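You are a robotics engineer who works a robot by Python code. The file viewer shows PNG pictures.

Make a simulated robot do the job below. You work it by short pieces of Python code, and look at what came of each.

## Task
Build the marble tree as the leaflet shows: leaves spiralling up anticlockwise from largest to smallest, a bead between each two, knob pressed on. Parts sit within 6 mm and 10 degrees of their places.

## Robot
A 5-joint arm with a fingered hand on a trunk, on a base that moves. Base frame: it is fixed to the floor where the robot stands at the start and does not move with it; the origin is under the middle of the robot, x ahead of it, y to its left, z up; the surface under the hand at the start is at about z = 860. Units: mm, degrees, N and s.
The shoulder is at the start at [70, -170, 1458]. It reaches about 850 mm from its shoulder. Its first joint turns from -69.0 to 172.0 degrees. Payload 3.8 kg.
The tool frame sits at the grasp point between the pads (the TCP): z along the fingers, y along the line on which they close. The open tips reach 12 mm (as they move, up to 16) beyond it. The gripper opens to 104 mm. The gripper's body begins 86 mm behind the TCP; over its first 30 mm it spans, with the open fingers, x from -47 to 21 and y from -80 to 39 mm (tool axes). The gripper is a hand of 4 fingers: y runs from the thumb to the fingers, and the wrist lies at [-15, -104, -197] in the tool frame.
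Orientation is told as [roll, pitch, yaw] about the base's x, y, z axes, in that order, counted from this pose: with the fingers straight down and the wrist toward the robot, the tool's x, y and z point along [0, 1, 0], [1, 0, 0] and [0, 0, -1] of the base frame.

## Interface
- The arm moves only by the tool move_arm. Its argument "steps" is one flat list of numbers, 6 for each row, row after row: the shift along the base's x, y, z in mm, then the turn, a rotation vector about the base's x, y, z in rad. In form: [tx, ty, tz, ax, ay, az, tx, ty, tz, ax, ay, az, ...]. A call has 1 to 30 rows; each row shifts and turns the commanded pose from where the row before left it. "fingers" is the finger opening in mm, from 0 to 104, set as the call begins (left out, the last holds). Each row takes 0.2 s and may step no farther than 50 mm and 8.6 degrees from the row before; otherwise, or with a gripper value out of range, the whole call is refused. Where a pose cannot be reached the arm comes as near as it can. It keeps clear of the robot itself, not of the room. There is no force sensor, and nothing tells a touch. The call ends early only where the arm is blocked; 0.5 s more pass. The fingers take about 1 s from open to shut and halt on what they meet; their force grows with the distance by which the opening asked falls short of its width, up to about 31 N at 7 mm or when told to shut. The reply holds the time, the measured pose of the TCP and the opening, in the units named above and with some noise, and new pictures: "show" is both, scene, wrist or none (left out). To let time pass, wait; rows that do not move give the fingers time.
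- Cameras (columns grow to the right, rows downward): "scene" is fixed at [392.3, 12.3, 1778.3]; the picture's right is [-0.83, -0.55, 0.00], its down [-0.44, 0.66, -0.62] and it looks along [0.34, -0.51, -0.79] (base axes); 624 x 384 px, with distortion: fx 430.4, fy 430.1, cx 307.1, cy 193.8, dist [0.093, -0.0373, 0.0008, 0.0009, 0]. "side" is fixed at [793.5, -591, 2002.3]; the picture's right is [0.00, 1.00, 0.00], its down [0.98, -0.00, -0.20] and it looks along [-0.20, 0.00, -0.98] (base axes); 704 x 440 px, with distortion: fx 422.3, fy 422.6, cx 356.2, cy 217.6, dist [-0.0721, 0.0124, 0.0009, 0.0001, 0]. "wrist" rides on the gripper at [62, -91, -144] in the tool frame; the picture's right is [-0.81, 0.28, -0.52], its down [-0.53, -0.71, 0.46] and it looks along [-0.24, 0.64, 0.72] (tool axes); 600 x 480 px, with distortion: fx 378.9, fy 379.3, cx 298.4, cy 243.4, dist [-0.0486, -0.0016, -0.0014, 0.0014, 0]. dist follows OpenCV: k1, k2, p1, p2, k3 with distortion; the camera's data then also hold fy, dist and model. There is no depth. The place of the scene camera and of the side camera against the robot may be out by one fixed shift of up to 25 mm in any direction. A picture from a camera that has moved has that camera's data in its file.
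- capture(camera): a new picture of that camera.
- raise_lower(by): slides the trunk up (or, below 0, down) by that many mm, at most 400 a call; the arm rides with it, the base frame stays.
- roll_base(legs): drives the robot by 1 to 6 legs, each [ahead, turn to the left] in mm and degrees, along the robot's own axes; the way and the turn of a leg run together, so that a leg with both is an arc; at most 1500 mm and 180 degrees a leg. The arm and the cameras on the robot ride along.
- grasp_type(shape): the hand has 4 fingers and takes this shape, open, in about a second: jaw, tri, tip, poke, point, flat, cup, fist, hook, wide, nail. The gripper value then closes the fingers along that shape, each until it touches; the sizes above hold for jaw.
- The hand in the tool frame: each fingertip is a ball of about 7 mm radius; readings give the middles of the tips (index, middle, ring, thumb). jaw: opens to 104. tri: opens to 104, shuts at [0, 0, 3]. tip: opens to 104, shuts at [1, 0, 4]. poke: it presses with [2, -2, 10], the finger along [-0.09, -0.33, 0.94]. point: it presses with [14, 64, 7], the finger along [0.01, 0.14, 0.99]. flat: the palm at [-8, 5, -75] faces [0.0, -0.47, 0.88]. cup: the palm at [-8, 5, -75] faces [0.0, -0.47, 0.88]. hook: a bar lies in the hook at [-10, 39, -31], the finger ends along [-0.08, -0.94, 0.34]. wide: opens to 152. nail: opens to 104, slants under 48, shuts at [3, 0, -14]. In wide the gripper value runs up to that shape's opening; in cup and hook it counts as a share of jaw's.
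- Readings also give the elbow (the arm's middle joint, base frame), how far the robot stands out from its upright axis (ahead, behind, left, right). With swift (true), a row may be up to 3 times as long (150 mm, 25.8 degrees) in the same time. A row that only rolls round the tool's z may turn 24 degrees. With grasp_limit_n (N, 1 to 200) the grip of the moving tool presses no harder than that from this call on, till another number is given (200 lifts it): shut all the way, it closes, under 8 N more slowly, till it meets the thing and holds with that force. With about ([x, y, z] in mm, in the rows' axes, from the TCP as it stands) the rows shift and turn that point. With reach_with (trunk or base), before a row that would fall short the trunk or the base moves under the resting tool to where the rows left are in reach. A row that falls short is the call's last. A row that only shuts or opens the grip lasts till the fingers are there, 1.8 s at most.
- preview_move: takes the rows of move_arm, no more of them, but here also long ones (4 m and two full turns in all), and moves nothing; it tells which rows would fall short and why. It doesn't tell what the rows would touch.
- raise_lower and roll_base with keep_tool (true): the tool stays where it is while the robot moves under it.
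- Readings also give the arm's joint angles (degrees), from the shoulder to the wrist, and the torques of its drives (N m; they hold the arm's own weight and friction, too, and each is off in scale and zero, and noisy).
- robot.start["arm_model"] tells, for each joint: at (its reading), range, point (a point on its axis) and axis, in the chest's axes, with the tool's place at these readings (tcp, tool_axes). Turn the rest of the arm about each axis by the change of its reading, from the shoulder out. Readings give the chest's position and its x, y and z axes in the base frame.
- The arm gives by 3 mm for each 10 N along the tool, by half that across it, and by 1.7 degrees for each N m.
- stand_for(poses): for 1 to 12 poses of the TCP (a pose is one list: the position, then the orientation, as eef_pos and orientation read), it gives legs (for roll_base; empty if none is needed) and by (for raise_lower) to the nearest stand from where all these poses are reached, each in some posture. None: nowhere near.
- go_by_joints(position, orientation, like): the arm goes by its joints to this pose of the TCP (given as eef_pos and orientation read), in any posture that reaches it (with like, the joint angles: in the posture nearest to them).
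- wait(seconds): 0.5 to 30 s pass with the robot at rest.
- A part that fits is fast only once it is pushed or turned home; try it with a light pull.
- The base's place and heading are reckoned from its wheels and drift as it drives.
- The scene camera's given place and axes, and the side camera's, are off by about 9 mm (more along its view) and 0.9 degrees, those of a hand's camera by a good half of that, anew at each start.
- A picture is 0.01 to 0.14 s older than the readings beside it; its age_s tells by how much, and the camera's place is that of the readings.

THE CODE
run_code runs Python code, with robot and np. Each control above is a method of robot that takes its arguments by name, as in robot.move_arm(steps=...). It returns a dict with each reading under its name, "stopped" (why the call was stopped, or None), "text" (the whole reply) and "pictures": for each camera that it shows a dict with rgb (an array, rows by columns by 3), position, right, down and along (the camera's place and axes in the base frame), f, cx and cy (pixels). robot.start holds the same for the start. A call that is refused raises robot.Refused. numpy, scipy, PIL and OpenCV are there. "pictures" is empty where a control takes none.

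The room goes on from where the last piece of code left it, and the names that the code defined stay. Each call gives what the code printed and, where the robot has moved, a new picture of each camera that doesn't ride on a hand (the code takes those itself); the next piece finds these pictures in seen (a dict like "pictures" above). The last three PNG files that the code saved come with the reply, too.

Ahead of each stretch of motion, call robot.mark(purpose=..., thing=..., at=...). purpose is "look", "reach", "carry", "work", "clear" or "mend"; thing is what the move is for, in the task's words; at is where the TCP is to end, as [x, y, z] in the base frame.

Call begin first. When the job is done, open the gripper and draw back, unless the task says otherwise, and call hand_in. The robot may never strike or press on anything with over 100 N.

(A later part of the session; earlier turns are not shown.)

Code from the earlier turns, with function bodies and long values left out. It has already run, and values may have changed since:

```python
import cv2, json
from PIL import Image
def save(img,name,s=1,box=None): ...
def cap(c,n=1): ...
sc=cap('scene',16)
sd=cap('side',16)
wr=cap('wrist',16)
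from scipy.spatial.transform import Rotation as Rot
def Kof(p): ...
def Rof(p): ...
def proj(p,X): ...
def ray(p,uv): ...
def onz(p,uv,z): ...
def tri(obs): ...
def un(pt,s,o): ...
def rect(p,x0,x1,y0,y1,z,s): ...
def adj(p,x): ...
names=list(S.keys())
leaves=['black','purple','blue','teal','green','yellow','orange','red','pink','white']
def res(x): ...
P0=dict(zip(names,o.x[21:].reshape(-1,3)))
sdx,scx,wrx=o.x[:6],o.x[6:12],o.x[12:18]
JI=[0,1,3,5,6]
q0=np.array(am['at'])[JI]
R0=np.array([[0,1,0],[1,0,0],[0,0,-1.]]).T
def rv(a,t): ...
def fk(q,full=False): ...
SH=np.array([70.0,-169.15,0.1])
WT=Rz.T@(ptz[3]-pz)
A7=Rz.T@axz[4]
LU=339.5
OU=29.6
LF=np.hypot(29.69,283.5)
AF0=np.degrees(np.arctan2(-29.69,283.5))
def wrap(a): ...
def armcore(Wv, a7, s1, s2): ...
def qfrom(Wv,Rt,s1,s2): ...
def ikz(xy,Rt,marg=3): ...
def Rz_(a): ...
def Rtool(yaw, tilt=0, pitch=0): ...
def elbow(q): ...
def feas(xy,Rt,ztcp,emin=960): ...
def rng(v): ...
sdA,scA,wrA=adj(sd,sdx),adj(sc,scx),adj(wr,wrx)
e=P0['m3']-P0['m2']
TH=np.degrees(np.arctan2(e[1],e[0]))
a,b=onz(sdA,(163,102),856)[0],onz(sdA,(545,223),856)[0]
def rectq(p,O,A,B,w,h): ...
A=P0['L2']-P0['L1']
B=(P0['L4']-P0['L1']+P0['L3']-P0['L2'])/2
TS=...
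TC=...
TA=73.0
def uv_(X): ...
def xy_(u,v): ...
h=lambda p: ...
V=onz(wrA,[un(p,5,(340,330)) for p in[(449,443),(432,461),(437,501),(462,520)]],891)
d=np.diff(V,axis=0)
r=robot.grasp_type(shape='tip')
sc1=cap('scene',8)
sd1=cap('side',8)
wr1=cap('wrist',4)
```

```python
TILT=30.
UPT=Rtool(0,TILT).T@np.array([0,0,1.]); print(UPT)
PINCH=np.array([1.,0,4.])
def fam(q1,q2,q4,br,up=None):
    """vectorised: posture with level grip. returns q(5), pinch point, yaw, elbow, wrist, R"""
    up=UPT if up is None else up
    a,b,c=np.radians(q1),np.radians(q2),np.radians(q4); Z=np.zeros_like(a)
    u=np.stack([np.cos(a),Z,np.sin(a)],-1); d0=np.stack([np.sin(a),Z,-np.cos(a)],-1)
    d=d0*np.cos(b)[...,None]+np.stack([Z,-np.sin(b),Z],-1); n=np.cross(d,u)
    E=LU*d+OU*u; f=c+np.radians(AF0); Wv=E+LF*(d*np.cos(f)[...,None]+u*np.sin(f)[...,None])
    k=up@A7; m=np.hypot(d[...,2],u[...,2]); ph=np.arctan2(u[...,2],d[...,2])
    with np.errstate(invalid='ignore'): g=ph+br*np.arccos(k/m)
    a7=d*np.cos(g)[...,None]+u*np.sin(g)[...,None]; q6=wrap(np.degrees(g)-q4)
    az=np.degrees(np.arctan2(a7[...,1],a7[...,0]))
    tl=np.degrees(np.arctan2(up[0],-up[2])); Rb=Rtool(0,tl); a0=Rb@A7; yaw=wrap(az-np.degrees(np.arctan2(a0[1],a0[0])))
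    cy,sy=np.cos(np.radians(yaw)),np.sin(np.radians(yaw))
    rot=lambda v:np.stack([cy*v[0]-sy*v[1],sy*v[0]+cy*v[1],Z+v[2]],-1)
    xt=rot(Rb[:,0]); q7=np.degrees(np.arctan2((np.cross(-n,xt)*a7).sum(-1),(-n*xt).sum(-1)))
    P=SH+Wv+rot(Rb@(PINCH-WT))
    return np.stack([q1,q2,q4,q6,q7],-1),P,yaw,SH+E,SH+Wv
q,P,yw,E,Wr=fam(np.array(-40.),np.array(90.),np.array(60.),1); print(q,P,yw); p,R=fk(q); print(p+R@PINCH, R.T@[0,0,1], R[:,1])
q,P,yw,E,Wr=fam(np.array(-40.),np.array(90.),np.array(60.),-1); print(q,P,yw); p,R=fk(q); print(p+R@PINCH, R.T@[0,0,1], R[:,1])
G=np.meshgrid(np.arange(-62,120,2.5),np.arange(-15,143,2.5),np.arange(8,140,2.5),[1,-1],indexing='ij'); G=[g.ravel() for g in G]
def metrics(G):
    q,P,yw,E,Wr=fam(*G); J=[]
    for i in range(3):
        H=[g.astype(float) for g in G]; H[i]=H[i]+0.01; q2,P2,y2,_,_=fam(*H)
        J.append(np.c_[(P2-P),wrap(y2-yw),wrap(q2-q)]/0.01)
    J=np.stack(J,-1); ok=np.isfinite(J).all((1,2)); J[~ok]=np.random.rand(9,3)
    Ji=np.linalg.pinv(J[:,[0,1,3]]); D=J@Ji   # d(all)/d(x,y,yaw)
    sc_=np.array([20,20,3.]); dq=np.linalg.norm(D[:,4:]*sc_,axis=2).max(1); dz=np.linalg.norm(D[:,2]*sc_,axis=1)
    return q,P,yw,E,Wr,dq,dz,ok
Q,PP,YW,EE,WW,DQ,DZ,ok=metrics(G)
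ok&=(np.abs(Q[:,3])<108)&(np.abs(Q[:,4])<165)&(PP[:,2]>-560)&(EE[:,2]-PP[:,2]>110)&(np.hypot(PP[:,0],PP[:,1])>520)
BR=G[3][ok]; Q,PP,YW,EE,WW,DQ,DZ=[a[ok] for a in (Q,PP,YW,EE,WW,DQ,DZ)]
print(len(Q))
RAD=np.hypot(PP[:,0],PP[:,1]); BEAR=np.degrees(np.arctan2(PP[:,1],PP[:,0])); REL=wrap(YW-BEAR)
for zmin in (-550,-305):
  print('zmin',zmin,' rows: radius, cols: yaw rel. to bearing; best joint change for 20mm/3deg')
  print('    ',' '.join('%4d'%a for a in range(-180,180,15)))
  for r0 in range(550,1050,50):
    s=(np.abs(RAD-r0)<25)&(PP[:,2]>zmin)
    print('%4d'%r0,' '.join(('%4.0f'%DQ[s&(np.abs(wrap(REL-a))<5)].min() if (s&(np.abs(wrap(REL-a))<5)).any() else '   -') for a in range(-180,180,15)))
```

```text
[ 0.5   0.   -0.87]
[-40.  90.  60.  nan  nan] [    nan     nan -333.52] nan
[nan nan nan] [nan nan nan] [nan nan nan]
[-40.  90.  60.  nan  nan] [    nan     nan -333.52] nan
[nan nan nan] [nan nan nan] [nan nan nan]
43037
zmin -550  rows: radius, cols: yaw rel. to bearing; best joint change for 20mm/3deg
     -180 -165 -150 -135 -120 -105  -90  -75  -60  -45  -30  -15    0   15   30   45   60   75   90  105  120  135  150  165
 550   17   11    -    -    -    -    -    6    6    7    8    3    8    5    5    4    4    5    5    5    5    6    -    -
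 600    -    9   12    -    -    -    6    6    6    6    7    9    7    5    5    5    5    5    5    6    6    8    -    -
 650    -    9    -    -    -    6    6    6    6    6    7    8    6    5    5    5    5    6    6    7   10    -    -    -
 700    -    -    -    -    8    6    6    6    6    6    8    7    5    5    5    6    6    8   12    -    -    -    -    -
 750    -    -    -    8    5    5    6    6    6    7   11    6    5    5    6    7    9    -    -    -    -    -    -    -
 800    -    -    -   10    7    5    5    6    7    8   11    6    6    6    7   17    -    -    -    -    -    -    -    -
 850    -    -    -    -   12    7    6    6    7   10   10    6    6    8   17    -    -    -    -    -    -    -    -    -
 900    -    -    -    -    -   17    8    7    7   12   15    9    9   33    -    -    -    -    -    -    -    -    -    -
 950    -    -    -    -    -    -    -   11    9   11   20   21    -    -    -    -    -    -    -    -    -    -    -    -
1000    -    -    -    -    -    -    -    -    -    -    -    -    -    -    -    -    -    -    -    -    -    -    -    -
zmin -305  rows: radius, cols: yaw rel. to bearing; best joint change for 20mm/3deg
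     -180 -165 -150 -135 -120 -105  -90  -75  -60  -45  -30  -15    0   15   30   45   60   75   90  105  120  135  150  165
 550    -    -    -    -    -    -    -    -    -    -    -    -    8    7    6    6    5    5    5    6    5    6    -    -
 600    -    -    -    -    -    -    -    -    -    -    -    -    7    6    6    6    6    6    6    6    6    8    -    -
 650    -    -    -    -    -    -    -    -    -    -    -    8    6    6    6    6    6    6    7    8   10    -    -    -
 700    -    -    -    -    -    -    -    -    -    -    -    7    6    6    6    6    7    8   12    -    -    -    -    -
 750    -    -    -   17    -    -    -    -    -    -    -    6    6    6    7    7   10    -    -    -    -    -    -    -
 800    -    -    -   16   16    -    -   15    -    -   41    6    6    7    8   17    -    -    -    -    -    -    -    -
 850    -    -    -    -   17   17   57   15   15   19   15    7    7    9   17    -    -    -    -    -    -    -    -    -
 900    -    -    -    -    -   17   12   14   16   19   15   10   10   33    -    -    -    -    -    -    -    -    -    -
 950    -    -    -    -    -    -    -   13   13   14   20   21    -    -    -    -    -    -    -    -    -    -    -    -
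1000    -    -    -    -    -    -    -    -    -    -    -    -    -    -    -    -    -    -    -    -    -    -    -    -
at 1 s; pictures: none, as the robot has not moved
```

```python
HS=np.array([[3,42,-18,9],[6,50,-42,11],[10,30,-80,15],[0,-42,-22,10],[0,-48,-45,14],[0,-45,-75,20],[-9,15,-30,10],[-27,15,-35,10],[-9,32,-45,10],[-28,30,-48,10],
 [-30,20,-85,19],[-13,15,-95,33],[-13,-20,-110,36],[-15,-55,-135,40],[-15,-80,-165,42],[-15,-104,-197,60],[68,-103,-158,32]],float)
cT,sT=np.cos(np.radians(TA)),np.sin(np.radians(TA))
POST=np.array([492.4,-942.5]); ZTIP=1145.; ZMAT=860.4; ZFOOT=891.
def boxd(u,v,z,b):
    du=np.maximum(b[0]-u,u-b[1]);dv=np.maximum(b[2]-v,v-b[3]);dz=np.maximum(b[4]-z,z-b[5])
    return np.sqrt(np.maximum(du,0)**2+np.maximum(dv,0)**2+np.maximum(dz,0)**2)+np.minimum(np.maximum(du,np.maximum(dv,dz)),0)
def sdf(X,table=True,post=True,ztree=None):
    u=X[...,0]*sT-X[...,1]*cT; v=X[...,0]*cT+X[...,1]*sT; z=X[...,2]
    d=boxd(u,v,z,(1083,1300,-915,2000,922,968))
    d=np.minimum(d,boxd(u,v,z,(1135,2000,-3000,-880,0,3000))); d=np.minimum(d,boxd(u,v,z,(1200,2000,-3000,3000,0,3000)))
    d=np.minimum(d,boxd(u,v,z,(580,1135,150,1100,0,880))); d=np.minimum(d,boxd(u,v,z,(850,1135,190,1100,0,935)))
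    if table: d=np.minimum(d,boxd(u,v,z,(553,1135,-1070,1100,0,878)))
    L=np.hypot(155,264); a=((u-880)*155+(z-856)*264)/L; b=((u-880)*264-(z-856)*155)/L
    d=np.minimum(d,boxd(a,v,b,(0,L,-850,-422,-2,8)))
    if post:
        r=np.hypot(X[...,0]-POST[0],X[...,1]-POST[1]); d=np.minimum(d,np.hypot(np.maximum(r-9,0),np.maximum(z-ZTIP,0)))
        if ztree is not None: d=np.minimum(d,np.hypot(np.maximum(r-122,0),np.maximum(z-ztree,0)))
    return d
def rotz(V,H):
    c,s=np.cos(np.radians(H)),np.sin(np.radians(H)); V=np.asarray(V,float)
    out=[c*V[...,0]-s*V[...,1],s*V[...,0]+c*V[...,1]]
    if V.shape[-1]==3: out.append(V[...,2]+0*c)
    return np.stack(out,-1)
UB=200.
good=(DQ<9.5)&(DZ<75)&(Q[:,0]>-56)&(Q[:,1]<137)&(Q[:,1]>0)&(Q[:,2]>18)&(Q[:,2]<130)&(np.abs(Q[:,3])<103)&(np.abs(Q[:,4])<160)
print(good.sum())
def hand_clear(P,psi,atpost):
    X=P+(HS[:,:3]-PINCH)@Rtool(psi,TILT).T
    return (sdf(X,table=False,post=not atpost)-HS[:,3]).min()
def cands(P,psi,atpost,zlow=None):
    P=np.array(P,float)
    s=good&(PP[:,2]>(-300 if atpost else -540)); idx=np.nonzero(s)[0]
    H=wrap(psi-YW[idx]); B=P[:2]-rotz(PP[idx,:2],H); ch=P[2]-PP[idx,2]
    k=(B[:,0]*sT-B[:,1]*cT<UB)&(ch>950); idx,H,B,ch=idx[k],H[k],B[k],ch[k]
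    if not len(idx): return None
    t=np.linspace(0,1,5)[None,:,None]
    A=np.concatenate([WW[idx,None]*(1-t)+EE[idx,None]*t,EE[idx,None]*(1-t)+SH*t],1)
    A=rotz(A,H[:,None])+np.c_[B,ch][:,None]
    cl=(sdf(A)-65).min(1); k=cl>30
    return dict(i=idx[k],H=H[k],B=B[k],ch=ch[k],cl=cl[k])
PHI={'black':-20.6,'purple':165.5,'blue':-105.5,'teal':-105.5,'green':-8.5,'yellow':-3.4,'orange':-30.4,'red':158.8,'pink':-163.8,'white':-118.3}
LEN={'black':121,'purple':116,'blue':110,'teal':104,'green':98,'yellow':92,'orange':86,'red':80,'pink':74,'white':68}
TH0=140.
for j,k in enumerate(leaves):
    out=[]
    for s in (1,-1):
        for dl in (-30,-15,0,15,30):
            a=wrap(PHI[k]-s*90+dl); b=wrap(TH0+60*j-s*90+dl); Pp=np.r_[P0[k][:2],869]; Pq=np.r_[POST,899+25*j]
            c1=cands(Pp,a,False); c2=cands(Pq,b,True)
            n1=0 if c1 is None else len(c1['i']); n2=0 if c2 is None else len(c2['i'])
            if n1 and n2: out.append('s%d d%d %d/%d n%d/%d cl%d/%d'%(s,dl,a,b,n1,n2,hand_clear(Pp,a,False),hand_clear(Pq,b,True)))
    print(k,' | '.join(out))
```

```text
9178
black s1 d-30 -140/20 n317/690 cl18/93 | s1 d-15 -125/35 n607/673 cl16/88 | s1 d0 -110/50 n970/515 cl17/83 | s1 d15 -95/65 n1342/541 cl22/76 | s1 d30 -80/80 n1587/450 cl28/50
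purple s-1 d15 -89/-55 n403/48 cl12/125 | s-1 d30 -74/-40 n454/242 cl-1/118
blue s-1 d-30 -45/-40 n2056/242 cl148/131 | s-1 d-15 -30/-25 n1868/463 cl136/126 | s-1 d0 -15/-10 n1798/586 cl129/124 | s-1 d15 0/5 n2209/661 cl128/124 | s-1 d30 14/20 n2156/690 cl120/118
teal s-1 d-30 -45/20 n432/690 cl93/131 | s-1 d-15 -30/35 n604/673 cl84/125 | s-1 d0 -15/50 n789/517 cl78/121 | s-1 d15 0/65 n591/557 cl74/113 | s-1 d30 14/80 n232/491 cl61/88
green s1 d15 -83/-55 n2026/48 cl208/163 | s1 d30 -68/-40 n2390/242 cl228/156 | s-1 d-30 51/80 n2321/501 cl154/100 | s-1 d-15 66/95 n1559/290 cl155/84 | s-1 d0 81/110 n755/53 cl150/76
yellow s1 d-30 -123/-40 n252/242 cl106/169 | s1 d-15 -108/-25 n470/463 cl100/164 | s1 d0 -93/-10 n543/586 cl97/162 | s1 d15 -78/5 n574/666 cl88/162 | s1 d30 -63/20 n565/706 cl76/156
orange s1 d-30 -150/20 n76/729 cl42/169 | s1 d-15 -135/35 n244/736 cl44/163 | s1 d0 -120/50 n467/585 cl58/159 | s1 d15 -105/65 n752/609 cl78/151 | s1 d30 -90/80 n821/513 cl86/126
red s1 d-30 38/80 n798/513 cl69/139 | s1 d-15 53/95 n538/290 cl62/125 | s1 d0 68/110 n172/53 cl75/118 | s-1 d15 -96/-55 n1133/48 cl191/201 | s-1 d30 -81/-40 n1246/242 cl187/194
pink s-1 d-30 -103/-40 n1121/242 cl95/207 | s-1 d-15 -88/-25 n1430/463 cl103/202 | s-1 d0 -73/-10 n1595/589 cl114/200 | s-1 d15 -58/5 n1802/679 cl123/200 | s-1 d30 -43/20 n1900/736 cl135/194
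white s-1 d-30 -58/20 n84/736 cl24/207 | s-1 d-15 -43/35 n31/746 cl13/201 | s-1 d0 -28/50 n187/597 cl6/197 | s-1 d15 -13/65 n190/613 cl2/194 | s-1 d30 1/80 n36/513 cl-7/173
at 1 s; pictures: none, as the robot has not moved
```

```python
order=['black','b1','purple','b5','blue','b6','teal','b4','green','b3','yellow','b2','orange','b9','red','b8','pink','b7','white','knob']
RH,RB=17.5,15.5
def discs(k):
    c=P0[k][:2]
    if k in leaves:
        d=np.array([np.cos(np.radians(PHI[k])),np.sin(np.radians(PHI[k]))]); L=LEN[k]; w=0.085*L+13
        out=[(*c,RH)]
        for t in np.linspace(0,1,8): x=20+t*(0.68*L-20); out.append((*(c+d*x),9+t*(w-9)))
        out.append((*(c+d*(L-14)),14)); return np.array(out)
    return np.array([(*c,RB if k!='knob' else 17)])
def finger_clear(k,psi,gap=7):
    rest=order[order.index(k)+1:]
    if not rest: return 99
    D=np.concatenate([discs(m) for m in rest]); R=RH if k in leaves else RB
    d=np.array([np.cos(np.radians(psi)),np.sin(np.radians(psi))]); n=np.array([-d[1],d[0]])
    F=np.array([P0[k][:2]+s*d*(R+7+gap)+e for s in(1,-1) for e in (0*d,s*3*d-4*n)])
    return (np.linalg.norm(F[:,None]-D[None,:,:2],axis=2)-D[:,2]-7).min()
rs=np.random.RandomState(0)
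def mk(P,opts,atpost,k,N=1500):
    L=[]
    for tag,psi,c0 in opts:
        hc=hand_clear(P,psi,atpost)
        if hc<11: continue
        fc=99 if atpost else finger_clear(k,psi)
        if fc<5: continue
        c=cands(P,psi,atpost)
        if c is None or not len(c['i']): continue
        i=c['i']; cost=c0+DQ[i]/3+DZ[i]/50+max(0,30-hc)/15+max(0,12-fc)/5
        L.append(np.c_[c['B'],c['H'],c['ch'],Q[i],np.full(len(i),psi),np.full(len(i),tag),cost,PP[i]])
    L=np.concatenate(L)
    if len(L)>N: L=L[np.argsort(L[:,11]+rs.rand(len(L))*4)[:N]]
    return L
def zseat(n):  # bottom of the n-th part
    return ZFOOT+(n//2)*25.+(15 if n%2 else 0)
stages=[]
for n,k in enumerate(order):
    Pp=np.r_[P0[k][:2],869 if k!='knob' else 878]; Pq=np.r_[POST,zseat(n)+8]
    if k in leaves:
        o=[(s*100+dl,s,dl) for s in(1,-1) for dl in range(-30,31,5)]
        a=[(t,wrap(PHI[k]-s*90+dl),abs(dl)/40) for t,s,dl in o]; b=[(t,wrap(TH0+30*n-s*90+dl),0) for t,s,dl in o]
        B_=mk(Pq,b,True,k,9999); a=[x for x in a if x[0] in B_[:,10]]; A_=mk(Pp,a,False,k,2500); B_=mk(Pq,[x for x in b if x[0] in A_[:,10]],True,k,2500)
    else:
        A_=mk(Pp,[(0,p,0) for p in range(-150,121,10)],False,k,2500); B_=mk(Pq,[(0,p,0) for p in range(-50,100,10)],True,k,2000)
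    stages+=[A_,B_]
print([len(s) for s in stages])
def trans(A,B):
    d=B[None,:,:2]-A[:,None,:2]; dH=wrap(B[None,:,2]-A[:,None,2]); Hm=np.radians(A[:,None,2]+dH/2)
    al=d[...,0]*np.cos(Hm)+d[...,1]*np.sin(Hm); e=-d[...,0]*np.sin(Hm)+d[...,1]*np.cos(Hm)
    sag=-al/2*np.tan(np.radians(dH)/4); mid=(A[:,None,:2]+B[None,:,:2])/2+sag[...,None]*np.stack([-np.sin(Hm),np.cos(Hm)],-1)
    um=mid[...,0]*sT-mid[...,1]*cT
    c=np.abs(al)/300+np.abs(dH)/45+np.where(np.abs(e)<8,np.abs(e)/16,1.5+np.abs(e)/60)+np.maximum(um-UB-5,0)/10
    return c+np.abs(B[None,:,4:9]-A[:,None,4:9]).max(2)/70
st=np.r_[0,0,0,1457,q0,0,0,0,0,0,0][None]
V=trans(st,stages[0])[0]+stages[0][:,11]; back=[]
for i in range(1,len(stages)):
    T=trans(stages[i-1],stages[i])
    if i%2: T=T+1e3*(stages[i-1][:,10,None]!=stages[i][None,:,10])
    T+=V[:,None]; b=T.argmin(0); back.append(b); V=T.min(0)+stages[i][:,11]
j=V.argmin(); print(V.min()); path=[j]
for b in back[::-1]: path.append(b[path[-1]])
path=path[::-1]; PLAN=[stages[i][j] for i,j in enumerate(path)]
def arc(A,B):
    d=B[:2]-A[:2]; dH=wrap(B[2]-A[2]); Hm=np.radians(A[2]+dH/2); al=d[0]*np.cos(Hm)+d[1]*np.sin(Hm); e=-d[0]*np.sin(Hm)+d[1]*np.cos(Hm)
    return al/np.sinc(dH/360),dH,e
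pv=st[0]
for i,p in enumerate(PLAN):
    print('%-7s%s'%(order[i//2],'pick ' if i%2==0 else 'place'),'uvH',np.r_[uv_(np.r_[p[:2],0])[0,:2],p[2]].round(),'ch',p[3].round(),'q',p[4:9].round(),'psi',p[9].round(),'tag',p[10],'rel',p[12:].round(),'arc',np.round(arc(pv,p))); pv=p
```

```text
[2500, 2500, 2500, 2000, 1134, 55, 2500, 2000, 2500, 2500, 2500, 2000, 2500, 2500, 2500, 2000, 2500, 1900, 2500, 2000, 2500, 2500, 2500, 2000, 2500, 2500, 385, 2000, 2500, 2500, 1079, 2000, 2500, 2500, 2500, 2000, 228, 2500, 1293, 2000]
238.90333975662256
black  pick  uvH [  98. -162.   74.] ch 1396.0 q [ 23.  45.  20. -76. 159.] psi -106.0 tag 105.0 rel [ 229. -719. -527.] arc [ -79.   74. -174.]
black  place uvH [   89. -1111.    72.] ch 1196.0 q [-44.  92.  46.  57. 124.] psi 55.0 tag 105.0 rel [ 370. -648. -297.] arc [-950.   -3.    6.]
b1     pick  uvH [ 141. -254.   67.] ch 1384.0 q [-47.  55.  33.  62.  94.] psi 40.0 tag 0.0 rel [  75. -602. -515.] arc [859.  -4.   1.]
b1     place uvH [ 110. -288.   -5.] ch 1201.0 q [-47. 108.  73.   8. 160.] psi -50.0 tag 0.0 rel [ 523. -592. -287.] arc [-49. -72.  -0.]
purple pick  uvH [ 154. -257.   39.] ch 1356.0 q [ 13.  48.  46. -58. 128.] psi -90.0 tag -85.0 rel [ 384. -735. -487.] arc [55. 44.  2.]
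purple place uvH [ 156. -257.  -10.] ch 1222.0 q [-47. 108.  78.   3. 160.] psi -55.0 tag -85.0 rel [ 524. -570. -298.] arc [  2. -49.  -1.]
b5     pick  uvH [ 158. -255.   50.] ch 1198.0 q [-44.  98.  73.  13. 146.] psi 10.0 tag 0.0 rel [ 473. -595. -329.] arc [ 3. 59.  0.]
b5     place uvH [ -30. -499.   20.] ch 1237.0 q [-47. 100.  60.  18. 155.] psi -30.0 tag 0.0 rel [ 468. -672. -298.] arc [-311.  -30.   -3.]
blue   pick  uvH [ 171. -330.   27.] ch 1154.0 q [-42. 115. 108. -14. 155.] psi -0.0 tag -85.0 rel [ 524. -371. -285.] arc [263.   8.  -3.]
blue   place uvH [ 161. -338.   12.] ch 1247.0 q [-47.  90.  38.  71. 115.] psi 5.0 tag -85.0 rel [ 311. -649. -298.] arc [-13. -16.  -1.]
b6     pick  uvH [ 188. -306.   52.] ch 1108.0 q [-40. 120.  98.   2. 156.] psi 30.0 tag 0.0 rel [ 557. -387. -239.] arc [43. 40.  2.]
b6     place uvH [ 186. -305.  -14.] ch 1260.0 q [-44. 110.  90.  -3. 156.] psi -50.0 tag 0.0 rel [ 533. -483. -296.] arc [ -1. -66.   1.]
teal   pick  uvH [ 185. -309.   68.] ch 1312.0 q [-44.  75.  60.  -3. 151.] psi -10.0 tag -95.0 rel [ 298. -737. -443.] arc [-4. 82. -2.]
teal   place uvH [  61. -902.   54.] ch 1269.0 q [-47.  95.  48.  66. 114.] psi 55.0 tag -95.0 rel [ 358. -602. -295.] arc [-608.  -14.    2.]
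b4     pick  uvH [ 193. -360.   64.] ch 1219.0 q [-44.  88.  53.  44. 124.] psi 40.0 tag 0.0 rel [ 365. -640. -350.] arc [559.   9.   4.]
b4     place uvH [ 177. -378.    0.] ch 1288.0 q [-44. 100.  66.  48. 120.] psi 0.0 tag 0.0 rel [ 430. -532. -299.] arc [-25. -63.   0.]
green  pick  uvH [ 165. -389.   73.] ch 1296.0 q [-50.  78.  56.  51. 105.] psi 62.0 tag -120.0 rel [ 269. -590. -427.] arc [-17.  73.   3.]
green  place uvH [ 133. -990.   67.] ch 1286.0 q [-54.  98.  43.  85.  97.] psi 90.0 tag -120.0 rel [ 298. -585. -287.] arc [-603.   -6.   -0.]
b3     pick  uvH [ 186. -361.   69.] ch 1245.0 q [-44.  78.  36.  58. 118.] psi 40.0 tag 0.0 rel [ 249. -694. -376.] arc [632.   3.   1.]
b3     place uvH [ 181. -366.  -13.] ch 1294.0 q [-42. 112.  96.  -0. 152.] psi -40.0 tag 0.0 rel [ 537. -431. -280.] arc [ -8. -82.   0.]
yellow pick  uvH [ 186. -357.   62.] ch 1394.0 q [ 20.  45.  26. -76. 157.] psi -113.0 tag 80.0 rel [ 243. -722. -525.] arc [11. 75.  3.]
yellow place uvH [ 145. -398.   -6.] ch 1314.0 q [-42. 108.  88.   9. 145.] psi -30.0 tag 80.0 rel [ 520. -469. -290.] arc [-61. -67.   0.]
b2     pick  uvH [ 188. -369.   36.] ch 1169.0 q [-44. 110.  93.  -5. 156.] psi 0.0 tag 0.0 rel [ 531. -472. -300.] arc [53. 42.  2.]
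b2     place uvH [ 110. -415.   -4.] ch 1325.0 q [-44. 112.  90.  -2. 158.] psi -40.0 tag 0.0 rel [ 544. -477. -286.] arc [-93. -40.   4.]
orange pick  uvH [ 196. -289.   80.] ch 1407.0 q [ 20.  45.  20. -71. 157.] psi -95.0 tag 125.0 rel [ 223. -727. -538.] arc [167.  84.   2.]
orange place uvH [ 108. -817.   48.] ch 1347.0 q [-54. 100.  50.  79.  96.] psi 75.0 tag 125.0 rel [ 322. -554. -298.] arc [-542.  -31.    3.]
b9     pick  uvH [ 194. -331.   54.] ch 1330.0 q [ 26.  52.  20. -66. 141.] psi -110.0 tag 0.0 rel [ 255. -797. -461.] arc [483.   5. 103.]
b9     place uvH [ 112. -398.   -4.] ch 1356.0 q [-44. 110.  88.  -0. 156.] psi -40.0 tag 0.0 rel [ 535. -495. -292.] arc [-111.  -57.    5.]
red    pick  uvH [ 121. -390.   63.] ch 1370.0 q [  3.  45.  63. -80. 146.] psi -81.0 tag -70.0 rel [ 340. -673. -501.] arc [13. 66. -1.]
red    place uvH [ 112. -398.   -4.] ch 1366.0 q [-44. 110.  88.  -0. 156.] psi -40.0 tag -70.0 rel [ 535. -495. -292.] arc [-13. -66.   1.]
b8     pick  uvH [ 182. -330.   57.] ch 1322.0 q [ 20.  50.  38. -61. 127.] psi -80.0 tag 0.0 rel [ 372. -769. -453.] arc [103.  61.   1.]
b8     place uvH [ 105. -404.   -4.] ch 1370.0 q [-44. 112.  88.   0. 158.] psi -40.0 tag 0.0 rel [ 546. -488. -281.] arc [-112.  -61.   -1.]
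pink   pick  uvH [ 141. -351.   75.] ch 1386.0 q [  3.  45.  58. -75. 146.] psi -69.0 tag -95.0 rel [ 326. -687. -517.] arc [69. 79.  3.]
pink   place uvH [ 137. -359.    7.] ch 1399.0 q [-44.  95.  53.  53. 123.] psi -5.0 tag -95.0 rel [ 398. -610. -300.] arc [ -9. -68.  -0.]
b7     pick  uvH [ 198. -250.   82.] ch 1260.0 q [-47.  78.  40.  16. 157.] psi 0.0 tag 0.0 rel [ 238. -817. -391.] arc [135.  75.  -1.]
b7     place uvH [  74. -465.    4.] ch 1386.0 q [-42. 108.  78.  19. 145.] psi -20.0 tag 0.0 rel [ 522. -515. -272.] arc [-269.  -78.   -0.]
white  pick  uvH [ 199. -323.   59.] ch 1294.0 q [ 26.  48.  43. -56. 111.] psi -58.0 tag -130.0 rel [ 470. -733. -425.] arc [197.  55.   0.]
white  place uvH [ 101. -473.   19.] ch 1411.0 q [-47.  95.  46.  69. 114.] psi 20.0 tag -130.0 rel [ 352. -610. -287.] arc [-183.  -40.   -2.]
knob   pick  uvH [ 200. -288.   71.] ch 1300.0 q [ 30.  52.  26. -51. 115.] psi -60.0 tag 0.0 rel [ 384. -806. -422.] arc [217.  52.   0.]
knob   place uvH [ 179. -309.  -14.] ch 1425.0 q [-44. 112.  90.  -2. 158.] psi -50.0 tag 0.0 rel [ 544. -477. -286.] arc [-33. -85.  -0.]
at 1 s; pictures: none, as the robot has not moved
```

```python
def Rori(o): return Rot.from_euler('xyz',o,degrees=True).as_matrix()@R0
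def snap(n=4):
    rs_=[robot.capture(camera='wrist') for i in range(n)]
    p=dict(rs_[-1]['pictures']['wrist']); p['rgb']=np.mean([q['pictures']['wrist']['rgb'].astype(np.float32) for q in rs_],0)
    return p,rs_
p,rs_=snap(6)
print(rs_[0].keys()); print(rs_[0]['text'])
for q in rs_: print(q.get('eef_pos'),q.get('orientation'),q['pictures']['wrist']['position'],q['pictures']['wrist']['along'].tolist())
Rt=Rori(r['orientation']); pt=np.array(r['eef_pos'])
print(Rt.T@(p['position']-pt), (Rof(p)@Rt).round(4).tolist())
ft=np.array(r['fingertips']); Fw=pt+ft@Rt.T
def overlay(p,curves,box,s,name,cols=None):
    img=cv2.resize(np.clip(p['rgb'][box[1]:box[3],box[0]:box[2]],0,255).astype(np.uint8),None,fx=s,fy=s,interpolation=cv2.INTER_CUBIC)
    for i,c in enumerate(curves):
        pts=((np.array(c)-box[:2]+0.5)*s-0.5)
        for x,y in pts:
            if np.isfinite(x) and abs(x)<9999 and abs(y)<9999: cv2.circle(img,(int(round(x)),int(round(y))),1,(255,0,0) if cols is None else cols[i],-1)
    if name: Image.fromarray(img).save(name)
    return img
def ball(p,c,r,n=40):
    d=c-p['position']; D=np.linalg.norm(d); d/=D; a=np.cross(d,[0.3,0.2,1]); a/=np.linalg.norm(a); b=np.cross(d,a); t=np.linspace(0,2*np.pi,n,endpoint=False)
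    return proj(p,c+r*D/np.sqrt(D*D-r*r)*(np.outer(np.cos(t),a)+np.outer(np.sin(t),b)))
cs=[ball(p,Fw[0],7),ball(p,Fw[3],7)]
i1=overlay(p,cs,(295,180,375,260),9,None); i2=overlay(p,cs,(220,390,300,470),9,None)
Image.fromarray(np.hstack([i1,i2])).save('a.png')
cs=[ball(scA,Fw[0],7,16),ball(scA,Fw[3],7,16)]; q=dict(scA);q['rgb']=sc1['rgb']
overlay(q,cs,(445,150,545,215),12,'b.png')
```

```text
dict_keys(['stopped', 'text', 'taken', 'pictures'])
taken
None None [ 316.3 -580.2 1245.4] [0.6443, -0.2441, -0.7248]
None None [ 316.3 -580.2 1245.4] [0.6443, -0.2441, -0.7248]
None None [ 316.3 -580.2 1245.4] [0.6443, -0.2441, -0.7248]
None None [ 316.3 -580.2 1245.4] [0.6443, -0.2441, -0.7248]
None None [ 316.3 -580.2 1245.4] [0.6443, -0.2441, -0.7248]
None None [ 316.3 -580.2 1245.4] [0.6443, -0.2441, -0.7248]
[  62.86  -91.59 -143.9 ] [[-0.8109, 0.2736, -0.5173], [-0.5314, -0.7146, 0.455], [-0.2452, 0.6439, 0.7248]]
at 1 s; pictures: a.png, b.png
```

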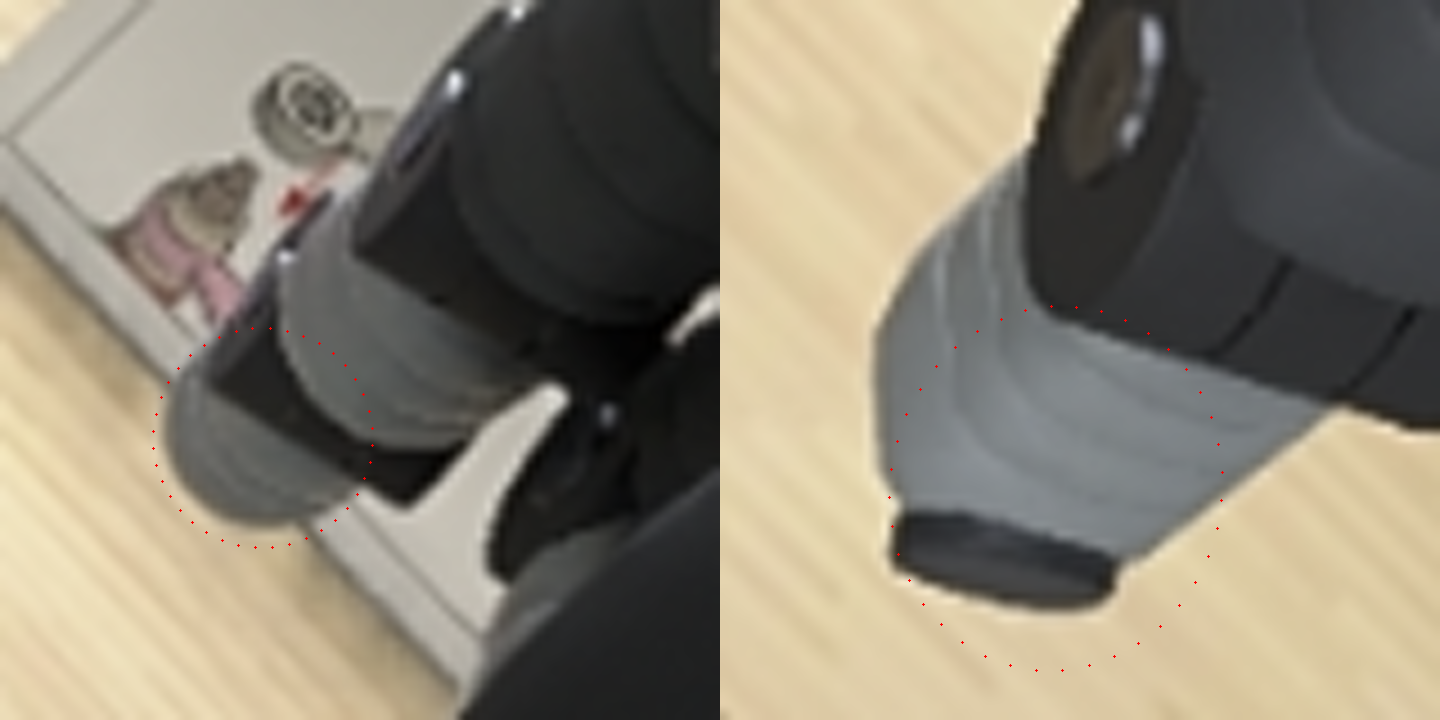

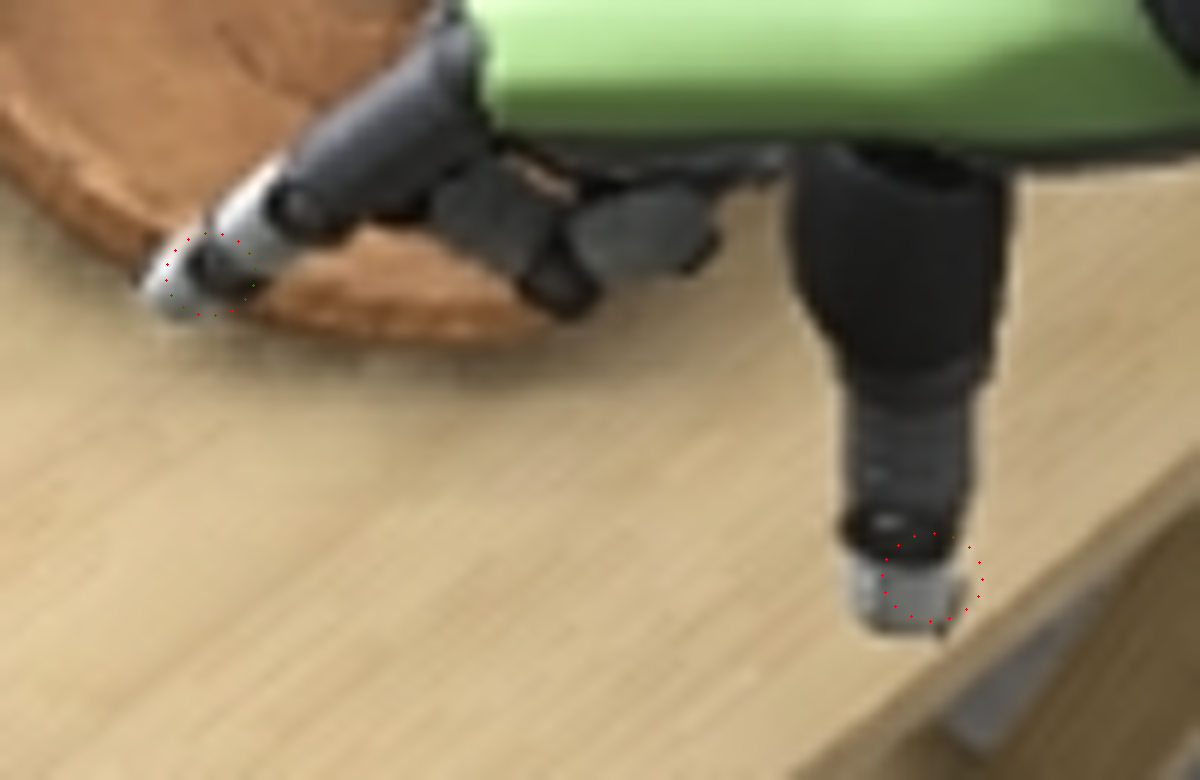

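```python
UB=190.
def build_stage(n):
    k=order[n]
    Pp=np.r_[P0[k][:2],869 if k!='knob' else 878]; Pq=np.r_[POST,zseat(n)+8]
    if k in leaves:
        o=[(s*100+dl,s,dl) for s in(1,-1) for dl in range(-30,31,5)]
        a=[(t,wrap(PHI[k]-s*90+dl),abs(dl)/40) for t,s,dl in o]; b=[(t,wrap(TH0+30*n-s*90+dl),0) for t,s,dl in o]
        B_=mk(Pq,b,True,k,99999); a=[x for x in a if x[0] in B_[:,10]]; A_=mk(Pp,a,False,k,2500); B_=mk(Pq,[x for x in b if x[0] in A_[:,10]],True,k,2500)
    else:
        A_=mk(Pp,[(0,p,0) for p in range(-150,121,10)],False,k,2500); B_=mk(Pq,[(0,p,0) for p in range(-50,100,10)],True,k,2500)
    for L in (A_,B_): L[:,11]+=np.maximum(np.abs(L[:,8])-150,0)/12+np.maximum(26-L[:,6],0)/10
    return [A_,B_]
stages=sum([build_stage(n) for n in range(20)],[])
def backward(i0=0):
    global VV
    VV={39:stages[39][:,11].copy()}
    for i in range(38,i0-1,-1):
        T=trans(stages[i],stages[i+1])
        if i%2==0: T=T+1e3*(stages[i][:,10,None]!=stages[i+1][None,:,10])
        VV[i]=(T+VV[i+1][None]).min(1)+stages[i][:,11]
backward()
def best(i,cur,tag=None):
    c=trans(cur[None],stages[i])[0]+VV[i]
    if tag is not None: c=c+1e3*(stages[i][:,10]!=tag)
    return stages[i][c.argmin()]
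def showplan(i0,cur,i1=40):
    for i in range(i0,i1):
        p=best(i,cur,cur[10] if i%2 else None)
        print('%-7s%s'%(order[i//2],'pick ' if i%2==0 else 'place'),'uvH',np.r_[uv_(np.r_[p[:2],0])[0,:2],p[2]].round(),'ch',p[3].round(),'q',p[4:9].round(),'psi',p[9].round(),'tag',p[10],'rel',p[12:].round(),'arc',np.round(arc(cur,p))); cur=p
showplan(0,st[0])
# ---- state helpers
ST={'r':r,'T':np.zeros(3)}   # T: odometry->world (dx,dy,dH)
LOG=[]
def upd(r,quiet=False):
    ST['r']=r; LOG.append({k:v for k,v in r.items() if k not in('pictures','text')})
    if r['stopped'] or not quiet:
        print('t',r['time_s'],'stopped',r['stopped'],'tcp',r['eef_pos'],r['orientation'],'w',r['grip_width'],'q',qnow(),'chest',r['chest position'],'H',round(chH(),2))
    return r
def qnow(): return np.array(ST['r']['joint angles'])[JI]
def chR(): return np.array(ST['r']['chest axes']).T
def chP(): return np.array(ST['r']['chest position'])
def chH(): R=chR(); return np.degrees(np.arctan2(R[1,0]-R[0,1],R[0,0]+R[1,1]))
def o2w(X): X=np.array(X,float); return rotz(X,ST['T'][2])+np.r_[ST['T'][:2],0][:X.shape[-1]]
def w2o(X): X=np.array(X,float); return rotz(X-np.r_[ST['T'][:2],0][:X.shape[-1]],-ST['T'][2])
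def basew(): return np.r_[o2w(chP())[:2],wrap(chH()+ST['T'][2])]
def curvec(): return np.r_[basew(),chP()[2],qnow(),0,0,0,0,0,0]
def tool(): return np.array(ST['r']['eef_pos']),Rori(ST['r']['orientation'])
def pinch(): p,R=tool(); return p+R@PINCH
def spheres(q,tips=True):
    p,R,pts,ax=fk(q,True); t=np.linspace(0,1,5)[:,None]
    H_=np.r_[HS,[[2,33,4,8],[0,-33,4,8]]] if tips else HS
    X=np.r_[p+H_[:,:3]@R.T,pts[3]*(1-t)+pts[2]*t,pts[2]*(1-t)+SH*t]; return X,np.r_[H_[:,3],np.full(10,65)]
def clear(q,b,ch,ztree=None,extra=None):
    X,rr=spheres(q)
    if extra is not None:
        p,R=fk(q); X=np.r_[X,p+extra[:,:3]@R.T]; rr=np.r_[rr,extra[:,3]]
    return (sdf(rotz(X,b[2])+np.r_[b[:2],ch],ztree=ztree)-rr).min()
def legs_path(b,legs,n=12):
    out=[np.array(b,float)]
    for a,t in legs:
        b0=out[-1]
        for f in np.linspace(0,1,n+1)[1:]:
            l=a*f*np.sinc(t*f/360); h=np.radians(b0[2]+t*f/2); out.append(b0+np.r_[l*np.cos(h),l*np.sin(h),t*f])
    return np.array(out)
def two_legs(b,g):
    bestc=None
    for a1 in np.arange(-900,901,10.):
        for t1 in np.arange(-120,121,1.):
            l=a1*np.sinc(t1/360); h=np.radians(b[2]+t1/2); m=b+np.r_[l*np.cos(h),l*np.sin(h),t1]; a2,t2,e=arc(m,g)
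            if abs(e)>3: continue
            c=(abs(a1)+abs(a2))/300+(abs(t1)+abs(t2))/45+abs(e)/20
            if bestc is None or c<bestc[0]:
                pa=legs_path(b,[(a1,t1),(a2,t2)])
                if (pa[:,0]*sT-pa[:,1]*cT).max()<max(UB+8,b[0]*sT-b[1]*cT+1): bestc=(c,[[a1,t1],[a2,t2]])
    return bestc[1]
g=best(0,curvec()); lg=two_legs(basew(),g[:3]); print(lg)
pa=legs_path(basew(),lg); print(pa[-1],g[:3],min(clear(qnow(),b,chP()[2]) for b in pa))
print([round(clear(qnow()+(g[4:9]-qnow())*f,g[:3],chP()[2])) for f in np.linspace(0,1,11)])
```

```text
black  pick  uvH [  97. -180.   74.] ch 1394.0 q [ 20.  45.  26. -76. 157.] psi -101.0 tag 110.0 rel [ 243. -722. -525.] arc [ -96.   74. -183.]
black  place uvH [  62. -988.   67.] ch 1190.0 q [-47.  90.  36.  73. 115.] psi 60.0 tag 110.0 rel [ 303. -655. -291.] arc [-810.   -8.    1.]
b1     pick  uvH [ 106. -305.   72.] ch 1356.0 q [-44.  58.  26.  66. 100.] psi 40.0 tag 0.0 rel [  79. -640. -487.] arc [685.   5.  -0.]
b1     place uvH [ 119. -287.   -1.] ch 1213.0 q [-44. 100.  66.  21. 147.] psi -40.0 tag 0.0 rel [ 478. -621. -299.] arc [ 24. -73.   0.]
purple pick  uvH [ 154. -257.   39.] ch 1356.0 q [ 13.  48.  46. -58. 128.] psi -90.0 tag -85.0 rel [ 384. -735. -487.] arc [46. 41.  4.]
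purple place uvH [ 156. -257.  -10.] ch 1222.0 q [-47. 108.  78.   3. 160.] psi -55.0 tag -85.0 rel [ 524. -570. -298.] arc [  2. -49.  -1.]
b5     pick  uvH [ 162. -261.   51.] ch 1212.0 q [-44.  95.  73.  11. 144.] psi 10.0 tag 0.0 rel [ 460. -601. -343.] arc [ 3. 61. -7.]
b5     place uvH [ 115. -310.   -2.] ch 1235.0 q [-44. 102.  70.  16. 149.] psi -40.0 tag 0.0 rel [ 497. -594. -296.] arc [-71. -53.  -5.]
blue   pick  uvH [ 129. -300.   32.] ch 1205.0 q [-44. 102.  98. -11. 149.] psi -6.0 tag -90.0 rel [ 497. -464. -336.] arc [17. 34.  0.]
blue   place uvH [ 138. -380.    6.] ch 1239.0 q [-44.  98.  56.  54. 122.] psi 0.0 tag -90.0 rel [ 410. -587. -290.] arc [-40. -26. -70.]
b6     pick  uvH [ 188. -321.   61.] ch 1171.0 q [-42. 105.  88.  11. 140.] psi 40.0 tag 0.0 rel [ 506. -466. -302.] arc [80. 55. -1.]
b6     place uvH [ 176. -331.   -9.] ch 1254.0 q [-42. 105.  80.  19. 140.] psi -30.0 tag 0.0 rel [ 507. -501. -290.] arc [-16. -70.   1.]
teal   pick  uvH [ 187. -314.   69.] ch 1293.0 q [-42.  75.  50.  17. 140.] psi 4.0 tag -80.0 rel [ 295. -738. -424.] arc [21. 78.  4.]
teal   place uvH [  83. -802.   54.] ch 1273.0 q [-54.  92.  38.  86.  97.] psi 70.0 tag -80.0 rel [ 263. -610. -299.] arc [-500.  -16.    2.]
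b4     pick  uvH [ 186. -357.   66.] ch 1224.0 q [-44.  85.  48.  48. 123.] psi 40.0 tag 0.0 rel [ 338. -661. -355.] arc [458.  12.   3.]
b4     place uvH [ 117. -461.   10.] ch 1276.0 q [-44. 100.  60.  53. 120.] psi 10.0 tag 0.0 rel [ 423. -553. -287.] arc [-130.  -56.   -3.]
green  pick  uvH [ 181. -365.   68.] ch 1313.0 q [-50.  78.  66.  41. 105.] psi 56.0 tag -125.0 rel [ 294. -550. -444.] arc [121.  58.  -0.]
green  place uvH [ 116. -955.   65.] ch 1292.0 q [-54.  95.  40.  85.  97.] psi 85.0 tag -125.0 rel [ 281. -598. -293.] arc [-594.   -3.   -1.]
b3     pick  uvH [ 190. -400.   66.] ch 1218.0 q [-44.  85.  46.  50. 123.] psi 40.0 tag 0.0 rel [ 330. -669. -349.] arc [559.   1.  -2.]
b3     place uvH [ 137. -453.   -4.] ch 1304.0 q [-42. 110.  96.   0. 149.] psi -30.0 tag 0.0 rel [ 526. -433. -290.] arc [-79. -70.   4.]
yellow pick  uvH [ 154. -435.   66.] ch 1392.0 q [ 16.  48.  28. -61. 144.] psi -88.0 tag 105.0 rel [ 265. -763. -523.] arc [26. 70. -1.]
yellow place uvH [ 166. -421.   -2.] ch 1309.0 q [-42. 105.  78.  35. 127.] psi -5.0 tag 105.0 rel [ 477. -472. -285.] arc [ 19. -69.   1.]
b2     pick  uvH [ 155. -429.   51.] ch 1212.0 q [-44.  95.  73.  11. 144.] psi 10.0 tag 0.0 rel [ 460. -601. -343.] arc [-14.  54.   0.]
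b2     place uvH [  87. -497.    4.] ch 1325.0 q [-42. 108.  86.  12. 145.] psi -20.0 tag 0.0 rel [ 521. -481. -286.] arc [-99. -47.  -0.]
orange pick  uvH [ 185. -336.   78.] ch 1347.0 q [ 20.  48.  36. -81. 151.] psi -90.0 tag 130.0 rel [ 289. -736. -478.] arc [203.  74.   2.]
orange place uvH [ 106. -837.   50.] ch 1325.0 q [-54. 102.  48.  84.  96.] psi 80.0 tag 130.0 rel [ 327. -556. -276.] arc [-512.  -28.   -3.]
b9     pick  uvH [ 175. -340.   47.] ch 1329.0 q [ 20.  50.  36. -59. 127.] psi -90.0 tag 0.0 rel [ 364. -774. -460.] arc [480.  -3. 146.]
b9     place uvH [ 115. -383.   -3.] ch 1363.0 q [-44. 108.  86.   2. 153.] psi -40.0 tag 0.0 rel [ 526. -513. -299.] arc [-76. -50.   4.]
red    pick  uvH [ 115. -382.   63.] ch 1378.0 q [  3.  45.  60. -77. 146.] psi -81.0 tag -70.0 rel [ 333. -680. -509.] arc [ 1. 66. -0.]
red    place uvH [ 115. -383.   -3.] ch 1373.0 q [-44. 108.  86.   2. 153.] psi -40.0 tag -70.0 rel [ 526. -513. -299.] arc [ -1. -66.   0.]
b8     pick  uvH [ 180. -321.   57.] ch 1329.0 q [ 20.  50.  36. -59. 127.] psi -80.0 tag 0.0 rel [ 364. -774. -460.] arc [95. 60. -0.]
b8     place uvH [ 115. -383.   -3.] ch 1388.0 q [-44. 108.  86.   2. 153.] psi -40.0 tag 0.0 rel [ 526. -513. -299.] arc [-95. -60.   0.]
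pink   pick  uvH [ 108. -386.   81.] ch 1379.0 q [ 16.  48.  33. -66. 144.] psi -74.0 tag -100.0 rel [ 285. -755. -510.] arc [-8. 84.  4.]
pink   place uvH [  -8. -718.   27.] ch 1397.0 q [-44. 105.  78.   9. 151.] psi -10.0 tag -100.0 rel [ 514. -554. -298.] arc [-364.  -54.    2.]
b7     pick  uvH [ 186. -215.   77.] ch 1250.0 q [-47.  80.  43.  17. 155.] psi 0.0 tag 0.0 rel [ 270. -803. -381.] arc [557.  50.  -2.]
b7     place uvH [  47. -451.    7.] ch 1407.0 q [-44. 105.  76.  12. 151.] psi -30.0 tag 0.0 rel [ 514. -565. -293.] arc [-292.  -70.   -2.]
white  pick  uvH [ 181. -292.   58.] ch 1306.0 q [ 28.  48.  36. -49. 108.] psi -58.0 tag -130.0 rel [ 464. -746. -437.] arc [215.  50.   2.]
white  place uvH [   3. -660.   37.] ch 1414.0 q [-44.  92.  43.  59. 124.] psi 20.0 tag -130.0 rel [ 364. -656. -290.] arc [-411.  -21.   -1.]
knob   pick  uvH [ 184. -221.   64.] ch 1323.0 q [ 28.  50.  28. -47. 113.] psi -60.0 tag 0.0 rel [ 408. -783. -445.] arc [480.  28.   1.]
knob   place uvH [ 114. -298.   -2.] ch 1429.0 q [-44. 102.  68.  19. 149.] psi -40.0 tag 0.0 rel [ 495. -604. -290.] arc [-111.  -67.    1.]
[[np.float64(170.0), np.float64(72.0)], [np.float64(-306.2704036174415), np.float64(2.4224049598592217)]]
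[  40.1  -200.22   74.42] [  39.83 -200.13   74.42] 155.08104942569298
[195, 187, 194, 202, 197, 182, 154, 125, 110, 79, 46]
at 1 s; pictures: none, as the robot has not moved
```

```python
VIEWS=[]
def view(tag,n=4):
    p,_=snap(n); p['tag']=tag; p['r']=LOG[-1] if LOG else {k:v for k,v in ST['r'].items() if k not in('pictures','text')}; p['stand']=ST.get('stand',0); p['T']=ST['T'].copy(); VIEWS.append(p); return p
view('start',8)
def drive(legs):
    r=robot.roll_base(legs=[[float(a),float(t)] for a,t in legs]); ST['stand']=ST.get('stand',0)+1; upd(r); return r
robot.mark(purpose="reach",thing="largest leaf (black)",at=[801,-160,869])
G0=g
r=drive(lg); print(r['text']); print(basew(),g[:3])
p=view('stand0'); save(p['rgb'],'a.png',2)
```

```text
t 6.5 stopped None tcp [768.4, 29.4, 1102.3] [0.1, 0.0, 75.3] w 103.8 q [-53.  100.6  62.6  27.5 100.6] chest [42.8, -202.4, 1459.0] H 75.25
time_s: 6.5
eef_pos: [768.4, 29.4, 1102.3]
orientation: [0.1, 0.0, 75.3]
grip_width: 103.8
shape: tip
fingertips: [[0.9, 58.7, 1.9], [-8.3, -4.4, -47.1], [-24.3, -6.6, -55.0], [-0.3, -59.9, 1.7]]
joint angles: [-53.0, 100.6, 0.0, 62.6, 0.0, 27.5, 100.6]
joint torques: [6.94, 10.17, 0.96, -2.46, 0.22, 0.06, 0.2]
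elbow: [563.5, -195.8, 1468.4]
trunk travel left (down, up): [-910.0, 30.0]
robot x, y, heading: [42.8, -200.1, 75.3]
stands out: [475.0, 272.0, 309.0, 707.0]
chest position: [42.8, -202.4, 1459.0]
chest axes: [[0.2546, 0.9671, 0.0008], [-0.9671, 0.2546, 0.0003], [0.0, -0.0009, 1.0]]
[  42.8  -202.4    75.25] [  39.83 -200.13   74.42]
at 7 s; pictures: scene, side, a.png
```

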